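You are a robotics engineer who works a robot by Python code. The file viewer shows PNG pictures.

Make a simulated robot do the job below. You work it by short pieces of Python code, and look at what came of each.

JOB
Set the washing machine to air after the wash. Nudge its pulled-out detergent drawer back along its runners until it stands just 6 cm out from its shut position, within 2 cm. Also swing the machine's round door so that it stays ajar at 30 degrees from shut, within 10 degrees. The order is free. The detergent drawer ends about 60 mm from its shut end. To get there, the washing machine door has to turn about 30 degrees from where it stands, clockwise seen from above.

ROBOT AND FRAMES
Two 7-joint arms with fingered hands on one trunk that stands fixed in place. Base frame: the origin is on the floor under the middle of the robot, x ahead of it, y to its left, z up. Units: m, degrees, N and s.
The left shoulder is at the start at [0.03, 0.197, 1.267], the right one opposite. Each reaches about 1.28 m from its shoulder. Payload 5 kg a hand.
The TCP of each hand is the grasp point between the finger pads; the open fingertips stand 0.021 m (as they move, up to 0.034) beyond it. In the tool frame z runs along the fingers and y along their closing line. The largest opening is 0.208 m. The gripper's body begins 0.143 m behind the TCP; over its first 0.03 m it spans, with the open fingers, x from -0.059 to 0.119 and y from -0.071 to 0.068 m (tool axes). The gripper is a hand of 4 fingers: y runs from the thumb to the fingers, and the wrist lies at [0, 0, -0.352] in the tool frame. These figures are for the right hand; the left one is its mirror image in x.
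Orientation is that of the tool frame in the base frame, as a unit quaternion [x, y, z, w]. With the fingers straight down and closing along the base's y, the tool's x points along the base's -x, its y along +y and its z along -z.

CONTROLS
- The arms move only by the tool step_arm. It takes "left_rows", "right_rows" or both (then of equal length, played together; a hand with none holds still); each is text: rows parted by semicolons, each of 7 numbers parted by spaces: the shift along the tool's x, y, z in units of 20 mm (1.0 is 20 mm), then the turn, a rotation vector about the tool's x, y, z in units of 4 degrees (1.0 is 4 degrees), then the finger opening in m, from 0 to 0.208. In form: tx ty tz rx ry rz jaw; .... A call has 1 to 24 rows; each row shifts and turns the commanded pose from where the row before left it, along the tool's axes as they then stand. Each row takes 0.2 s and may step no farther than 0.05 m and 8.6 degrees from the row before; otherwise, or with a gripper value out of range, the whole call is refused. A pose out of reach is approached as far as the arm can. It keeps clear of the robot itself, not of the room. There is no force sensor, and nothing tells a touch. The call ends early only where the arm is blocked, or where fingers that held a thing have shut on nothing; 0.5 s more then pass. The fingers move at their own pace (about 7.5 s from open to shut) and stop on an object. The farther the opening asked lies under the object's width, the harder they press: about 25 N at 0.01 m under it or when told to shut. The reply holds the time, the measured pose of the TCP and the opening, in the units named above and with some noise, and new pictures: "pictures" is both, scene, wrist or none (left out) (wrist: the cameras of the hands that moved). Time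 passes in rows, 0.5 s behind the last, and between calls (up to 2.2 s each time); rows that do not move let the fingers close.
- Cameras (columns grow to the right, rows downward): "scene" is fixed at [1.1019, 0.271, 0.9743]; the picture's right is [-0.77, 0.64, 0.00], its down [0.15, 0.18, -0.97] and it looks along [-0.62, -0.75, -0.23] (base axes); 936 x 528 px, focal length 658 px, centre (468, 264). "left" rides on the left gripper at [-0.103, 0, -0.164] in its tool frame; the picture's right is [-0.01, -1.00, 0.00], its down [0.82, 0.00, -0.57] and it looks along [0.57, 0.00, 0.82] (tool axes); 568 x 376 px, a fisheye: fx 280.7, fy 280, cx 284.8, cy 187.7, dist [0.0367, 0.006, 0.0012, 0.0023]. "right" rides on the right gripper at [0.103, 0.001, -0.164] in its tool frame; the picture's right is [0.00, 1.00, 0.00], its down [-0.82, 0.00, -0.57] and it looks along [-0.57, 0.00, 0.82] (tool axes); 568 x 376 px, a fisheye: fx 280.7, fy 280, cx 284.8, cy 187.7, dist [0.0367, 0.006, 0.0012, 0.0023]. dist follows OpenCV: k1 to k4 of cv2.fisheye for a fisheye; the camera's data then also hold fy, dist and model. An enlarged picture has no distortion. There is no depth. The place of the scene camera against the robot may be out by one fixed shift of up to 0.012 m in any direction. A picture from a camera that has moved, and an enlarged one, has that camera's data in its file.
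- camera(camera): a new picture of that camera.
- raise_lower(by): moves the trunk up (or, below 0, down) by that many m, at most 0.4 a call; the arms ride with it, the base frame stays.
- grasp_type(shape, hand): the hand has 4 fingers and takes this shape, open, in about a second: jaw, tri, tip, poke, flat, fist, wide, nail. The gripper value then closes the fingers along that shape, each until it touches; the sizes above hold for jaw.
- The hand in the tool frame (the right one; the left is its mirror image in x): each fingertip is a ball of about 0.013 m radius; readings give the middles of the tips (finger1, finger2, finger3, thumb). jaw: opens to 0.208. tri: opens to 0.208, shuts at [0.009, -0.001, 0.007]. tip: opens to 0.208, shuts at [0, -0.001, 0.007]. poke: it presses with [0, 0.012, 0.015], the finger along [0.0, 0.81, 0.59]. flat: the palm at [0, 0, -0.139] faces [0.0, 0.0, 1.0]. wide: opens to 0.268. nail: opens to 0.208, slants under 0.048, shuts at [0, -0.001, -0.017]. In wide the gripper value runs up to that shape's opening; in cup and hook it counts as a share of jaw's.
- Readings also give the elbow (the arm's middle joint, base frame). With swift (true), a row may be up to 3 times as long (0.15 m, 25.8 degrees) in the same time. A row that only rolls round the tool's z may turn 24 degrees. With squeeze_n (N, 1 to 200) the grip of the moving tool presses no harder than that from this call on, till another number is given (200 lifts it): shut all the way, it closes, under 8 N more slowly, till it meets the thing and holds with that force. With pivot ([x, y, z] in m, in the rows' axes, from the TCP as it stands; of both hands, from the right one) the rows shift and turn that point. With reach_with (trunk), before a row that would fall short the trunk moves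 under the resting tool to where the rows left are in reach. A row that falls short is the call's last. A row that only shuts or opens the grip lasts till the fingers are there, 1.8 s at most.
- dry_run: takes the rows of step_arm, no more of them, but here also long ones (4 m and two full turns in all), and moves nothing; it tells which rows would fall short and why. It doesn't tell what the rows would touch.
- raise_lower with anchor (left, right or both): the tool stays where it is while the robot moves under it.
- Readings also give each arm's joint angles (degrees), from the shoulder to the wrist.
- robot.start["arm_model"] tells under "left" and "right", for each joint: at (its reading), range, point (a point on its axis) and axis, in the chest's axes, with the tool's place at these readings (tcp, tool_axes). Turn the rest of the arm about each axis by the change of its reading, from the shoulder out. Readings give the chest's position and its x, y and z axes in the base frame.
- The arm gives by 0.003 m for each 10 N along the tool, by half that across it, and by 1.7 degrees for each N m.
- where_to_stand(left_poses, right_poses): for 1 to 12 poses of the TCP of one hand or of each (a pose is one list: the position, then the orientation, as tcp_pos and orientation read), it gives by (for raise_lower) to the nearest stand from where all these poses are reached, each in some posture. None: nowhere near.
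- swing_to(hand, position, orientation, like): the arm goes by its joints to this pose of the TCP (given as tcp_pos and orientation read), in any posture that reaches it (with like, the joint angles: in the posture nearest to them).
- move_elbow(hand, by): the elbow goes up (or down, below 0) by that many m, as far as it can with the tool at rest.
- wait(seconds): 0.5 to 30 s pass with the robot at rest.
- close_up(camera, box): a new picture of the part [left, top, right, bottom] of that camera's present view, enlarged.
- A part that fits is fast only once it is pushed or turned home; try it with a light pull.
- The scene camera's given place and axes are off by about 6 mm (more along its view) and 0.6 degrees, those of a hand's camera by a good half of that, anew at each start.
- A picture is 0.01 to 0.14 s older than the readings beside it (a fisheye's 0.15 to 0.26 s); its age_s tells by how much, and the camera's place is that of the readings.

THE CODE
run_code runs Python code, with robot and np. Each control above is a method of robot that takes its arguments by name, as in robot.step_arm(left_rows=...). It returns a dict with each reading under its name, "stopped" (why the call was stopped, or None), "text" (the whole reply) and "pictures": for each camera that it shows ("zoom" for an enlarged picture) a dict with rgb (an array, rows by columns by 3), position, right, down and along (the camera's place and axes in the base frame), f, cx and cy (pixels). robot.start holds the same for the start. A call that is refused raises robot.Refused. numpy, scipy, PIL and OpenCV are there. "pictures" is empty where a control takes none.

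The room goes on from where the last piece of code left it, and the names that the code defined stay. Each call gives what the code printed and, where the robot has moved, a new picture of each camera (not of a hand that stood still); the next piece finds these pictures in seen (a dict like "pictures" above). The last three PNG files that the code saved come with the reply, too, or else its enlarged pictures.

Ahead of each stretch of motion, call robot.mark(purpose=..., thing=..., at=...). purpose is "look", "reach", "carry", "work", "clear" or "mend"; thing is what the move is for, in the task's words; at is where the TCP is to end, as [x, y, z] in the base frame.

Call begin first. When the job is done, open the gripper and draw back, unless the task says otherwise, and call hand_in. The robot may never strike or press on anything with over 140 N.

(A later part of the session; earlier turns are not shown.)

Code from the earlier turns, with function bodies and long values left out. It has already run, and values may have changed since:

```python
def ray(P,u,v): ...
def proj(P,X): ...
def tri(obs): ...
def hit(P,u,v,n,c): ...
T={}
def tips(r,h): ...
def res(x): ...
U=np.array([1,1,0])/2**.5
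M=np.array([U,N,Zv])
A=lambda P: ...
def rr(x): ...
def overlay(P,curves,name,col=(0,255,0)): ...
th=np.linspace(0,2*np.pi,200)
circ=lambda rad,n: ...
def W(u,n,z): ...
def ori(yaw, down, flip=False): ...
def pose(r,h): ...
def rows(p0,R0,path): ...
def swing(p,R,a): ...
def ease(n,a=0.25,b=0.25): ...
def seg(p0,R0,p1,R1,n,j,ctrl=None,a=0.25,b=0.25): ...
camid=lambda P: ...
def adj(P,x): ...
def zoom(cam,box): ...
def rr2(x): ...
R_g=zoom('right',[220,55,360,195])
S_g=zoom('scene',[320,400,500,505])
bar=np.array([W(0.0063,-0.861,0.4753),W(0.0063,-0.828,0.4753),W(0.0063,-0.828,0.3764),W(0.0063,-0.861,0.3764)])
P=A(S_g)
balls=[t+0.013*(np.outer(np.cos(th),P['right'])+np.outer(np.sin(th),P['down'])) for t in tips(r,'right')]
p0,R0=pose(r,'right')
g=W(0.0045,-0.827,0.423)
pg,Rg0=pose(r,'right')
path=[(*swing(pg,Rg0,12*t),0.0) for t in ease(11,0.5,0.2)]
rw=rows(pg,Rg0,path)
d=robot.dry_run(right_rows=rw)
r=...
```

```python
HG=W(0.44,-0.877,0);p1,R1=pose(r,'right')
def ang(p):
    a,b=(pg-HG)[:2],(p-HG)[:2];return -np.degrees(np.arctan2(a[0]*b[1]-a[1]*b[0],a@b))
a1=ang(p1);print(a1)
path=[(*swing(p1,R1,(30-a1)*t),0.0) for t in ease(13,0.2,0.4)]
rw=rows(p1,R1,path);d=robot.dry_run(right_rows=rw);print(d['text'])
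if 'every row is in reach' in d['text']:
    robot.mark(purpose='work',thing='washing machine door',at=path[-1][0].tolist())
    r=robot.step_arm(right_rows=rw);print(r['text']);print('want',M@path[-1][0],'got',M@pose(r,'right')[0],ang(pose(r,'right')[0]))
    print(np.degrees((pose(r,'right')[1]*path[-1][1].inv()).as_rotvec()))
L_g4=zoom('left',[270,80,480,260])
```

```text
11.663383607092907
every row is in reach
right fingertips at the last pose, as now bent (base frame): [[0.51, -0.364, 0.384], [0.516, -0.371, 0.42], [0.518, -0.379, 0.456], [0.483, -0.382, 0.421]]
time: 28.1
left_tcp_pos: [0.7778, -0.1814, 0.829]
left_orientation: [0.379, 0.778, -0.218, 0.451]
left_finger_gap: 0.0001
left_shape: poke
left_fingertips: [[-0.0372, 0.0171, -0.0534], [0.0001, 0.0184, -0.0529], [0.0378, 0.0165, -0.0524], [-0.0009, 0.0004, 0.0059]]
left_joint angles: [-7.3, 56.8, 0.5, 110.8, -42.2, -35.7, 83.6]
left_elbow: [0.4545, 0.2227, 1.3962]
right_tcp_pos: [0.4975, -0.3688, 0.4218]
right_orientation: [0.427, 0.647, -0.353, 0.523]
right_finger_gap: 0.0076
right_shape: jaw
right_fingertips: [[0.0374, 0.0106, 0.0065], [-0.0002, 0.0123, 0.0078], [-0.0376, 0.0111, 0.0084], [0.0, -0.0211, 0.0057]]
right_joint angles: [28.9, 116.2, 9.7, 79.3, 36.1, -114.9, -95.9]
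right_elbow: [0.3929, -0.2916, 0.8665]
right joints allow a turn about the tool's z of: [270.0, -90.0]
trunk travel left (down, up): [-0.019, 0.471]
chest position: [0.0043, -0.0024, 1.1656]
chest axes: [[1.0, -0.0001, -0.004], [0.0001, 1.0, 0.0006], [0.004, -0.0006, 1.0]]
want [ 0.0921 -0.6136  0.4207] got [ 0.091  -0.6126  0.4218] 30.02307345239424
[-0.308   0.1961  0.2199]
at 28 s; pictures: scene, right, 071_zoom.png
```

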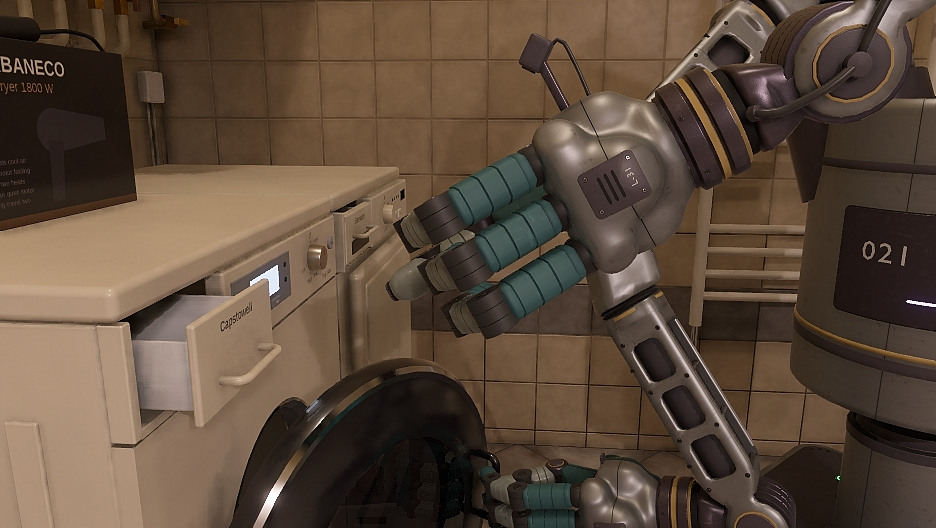

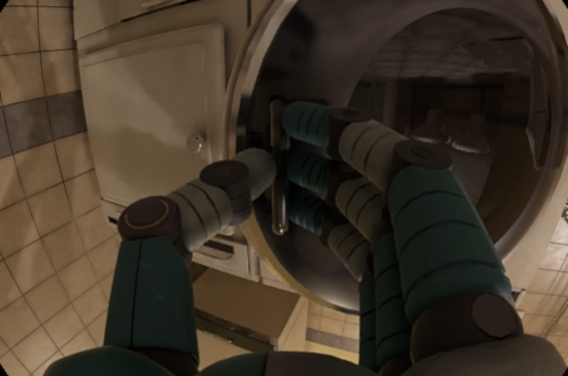

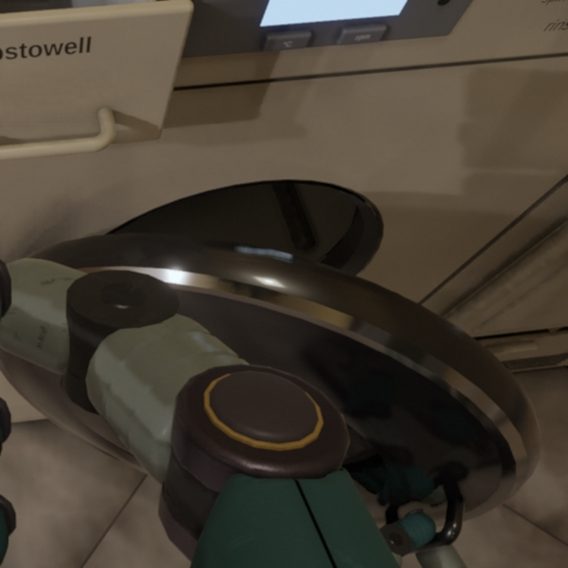

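```python
p1,R1=pose(r,'right');zt=R1.apply([0,0,1]);hz=np.array([zt[0],zt[1],0]);hz/=np.linalg.norm(hz)
out=p1-0.11*hz+[0,0,0.07];Ro=ori(np.degrees(np.arctan2(hz[1],hz[0])),28)
path=[(p1,R1,0.045)]+seg(p1,R1,out,Ro,8,0.07,a=0.35,b=0.3)
rw=rows(p1,R1,path);d=robot.dry_run(right_rows=rw);print(d['text'])
if 'every row is in reach' in d['text']:
    robot.mark(purpose='clear',thing='washing machine door',at=out.tolist())
    r=robot.step_arm(right_rows=rw);print(r['text'])
S_e=zoom('scene',[400,400,600,528]);L_e=zoom('left',[390,180,480,270]);S_e2=zoom('scene',[100,260,330,460])
```

```text
every row is in reach
right fingertips at the last pose, as now bent (base frame): [[0.464, -0.253, 0.456], [0.473, -0.27, 0.489], [0.478, -0.286, 0.521], [0.44, -0.28, 0.49]]
time: 31.4
left_tcp_pos: [0.7787, -0.1822, 0.8301]
left_orientation: [0.379, 0.777, -0.219, 0.452]
left_finger_gap: 0.0001
left_shape: poke
left_fingertips: [[-0.0372, 0.0171, -0.0534], [0.0001, 0.0184, -0.0529], [0.0378, 0.0165, -0.0524], [-0.0009, 0.0004, 0.0059]]
left_joint angles: [-7.3, 56.8, 0.5, 110.9, -42.3, -35.8, 83.6]
left_elbow: [0.4501, 0.2242, 1.3976]
right_tcp_pos: [0.4593, -0.2681, 0.4932]
right_orientation: [0.478, 0.712, -0.283, 0.43]
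right_finger_gap: 0.0699
right_shape: jaw
right_fingertips: [[0.0369, 0.0478, 0.0077], [-0.0001, 0.0479, 0.0083], [-0.0373, 0.0481, 0.0092], [-0.0004, -0.0497, 0.006]]
right_joint angles: [6.9, 101.8, 8.0, 104.9, 63.1, -100.1, -77.1]
right_elbow: [0.4852, -0.1963, 1.0194]
right joints allow a turn about the tool's z of: [260.0, -100.0]
trunk travel left (down, up): [-0.019, 0.471]
chest position: [0.0044, -0.0019, 1.1657]
chest axes: [[1.0, 0.0, -0.0041], [0.0, 1.0, 0.0002], [0.0041, -0.0002, 1.0]]
at 31 s; pictures: scene, right, 075_zoom.png, 076_zoom.png, 077_zoom.png
```

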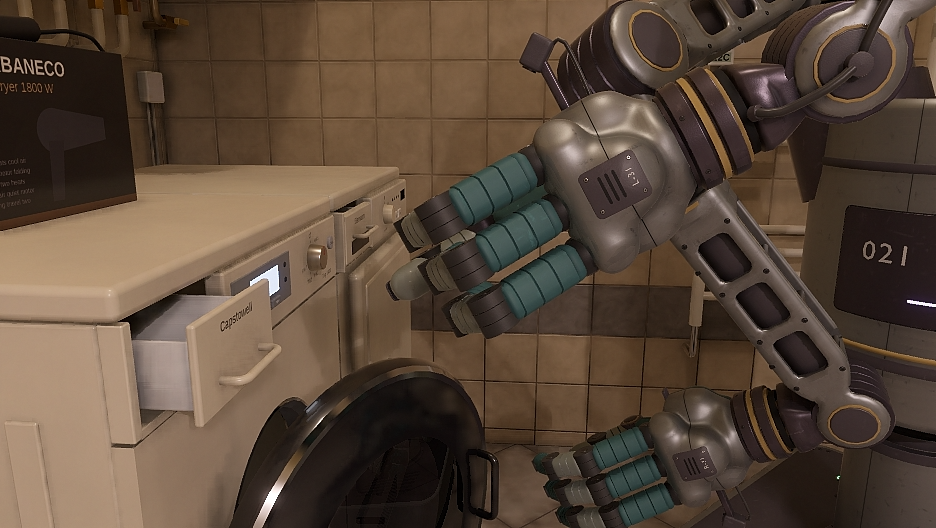

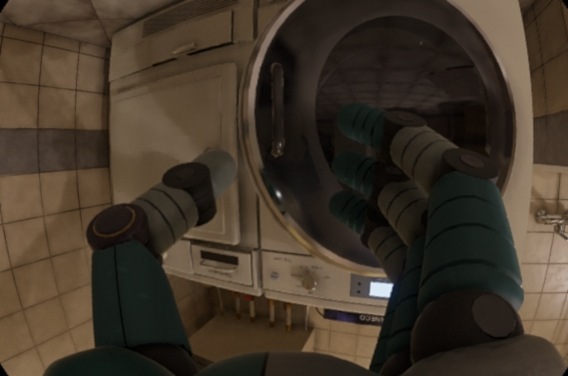

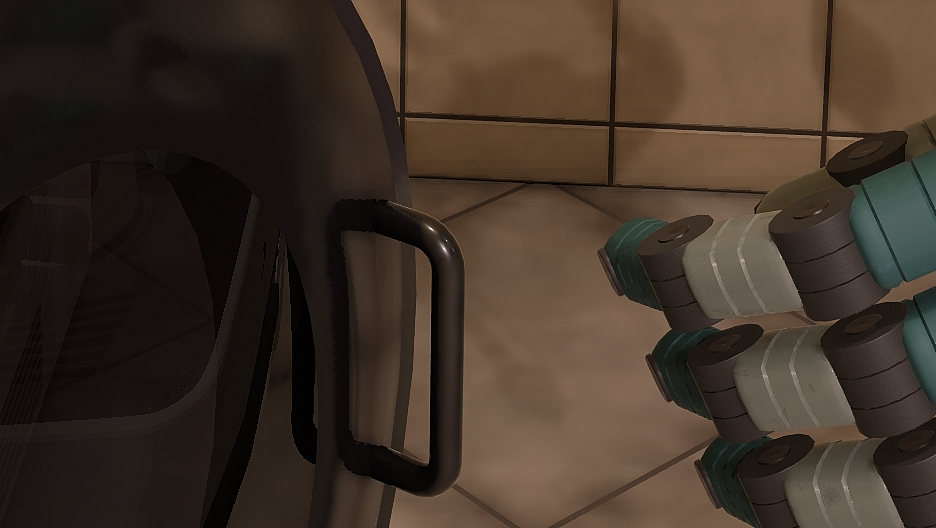

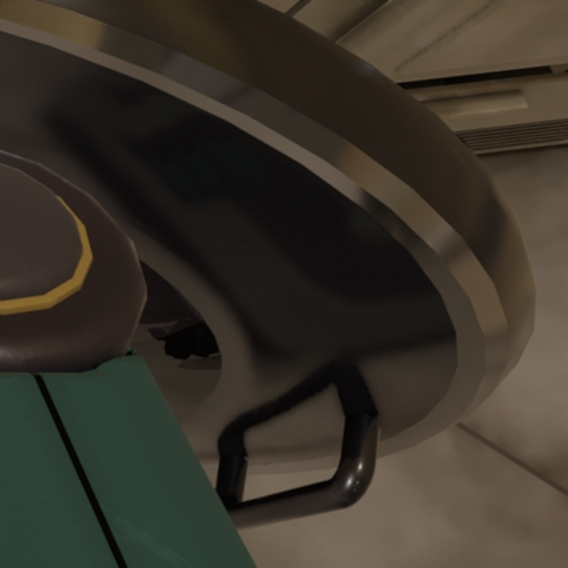

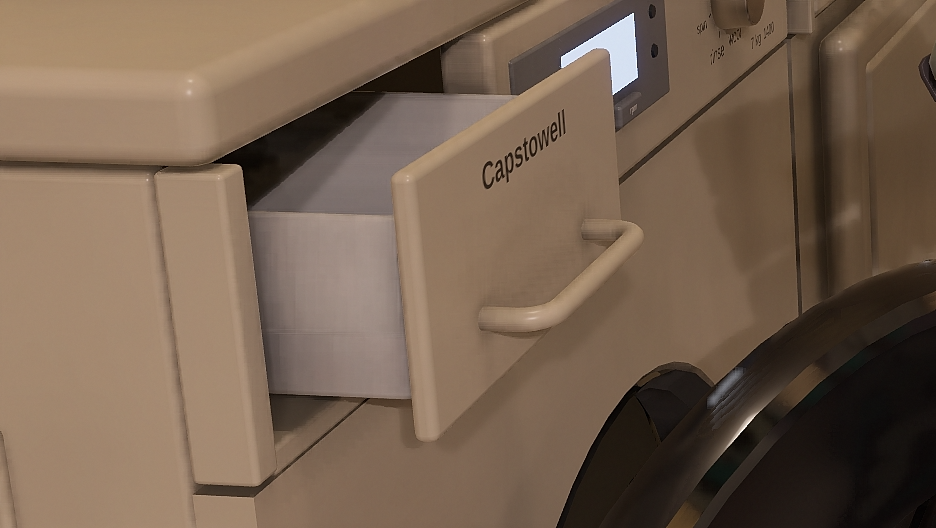

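```python
X,e=tri([(A(S_e),442,240),(A(L_e),351,485)]);print(M@X,e)
a,b=(T['h_top']-HG)[:2],(X-HG)[:2];print('door',-np.degrees(np.arctan2(a[0]*b[1]-a[1]*b[0],a@b)),np.linalg.norm(a),np.linalg.norm(b))
for nm,u,v in (('dr_footN',481,318),('dr_footF',584,229)):print('drawer out',(M@hit(A(S_e2),u,v,U,(M@T[nm])[0]))[1]+0.899)
```

```text
[ 0.0878 -0.6234  0.4776] [0.0007, 0.0007]
door 29.716956390876216 0.4360813947058002 0.43399631936330463
drawer out 0.05145644865356225
drawer out 0.0515701667049433
at 31 s; pictures: none, as the robot has not moved
```

Request:
hand_in()

```text
Handed in.
```

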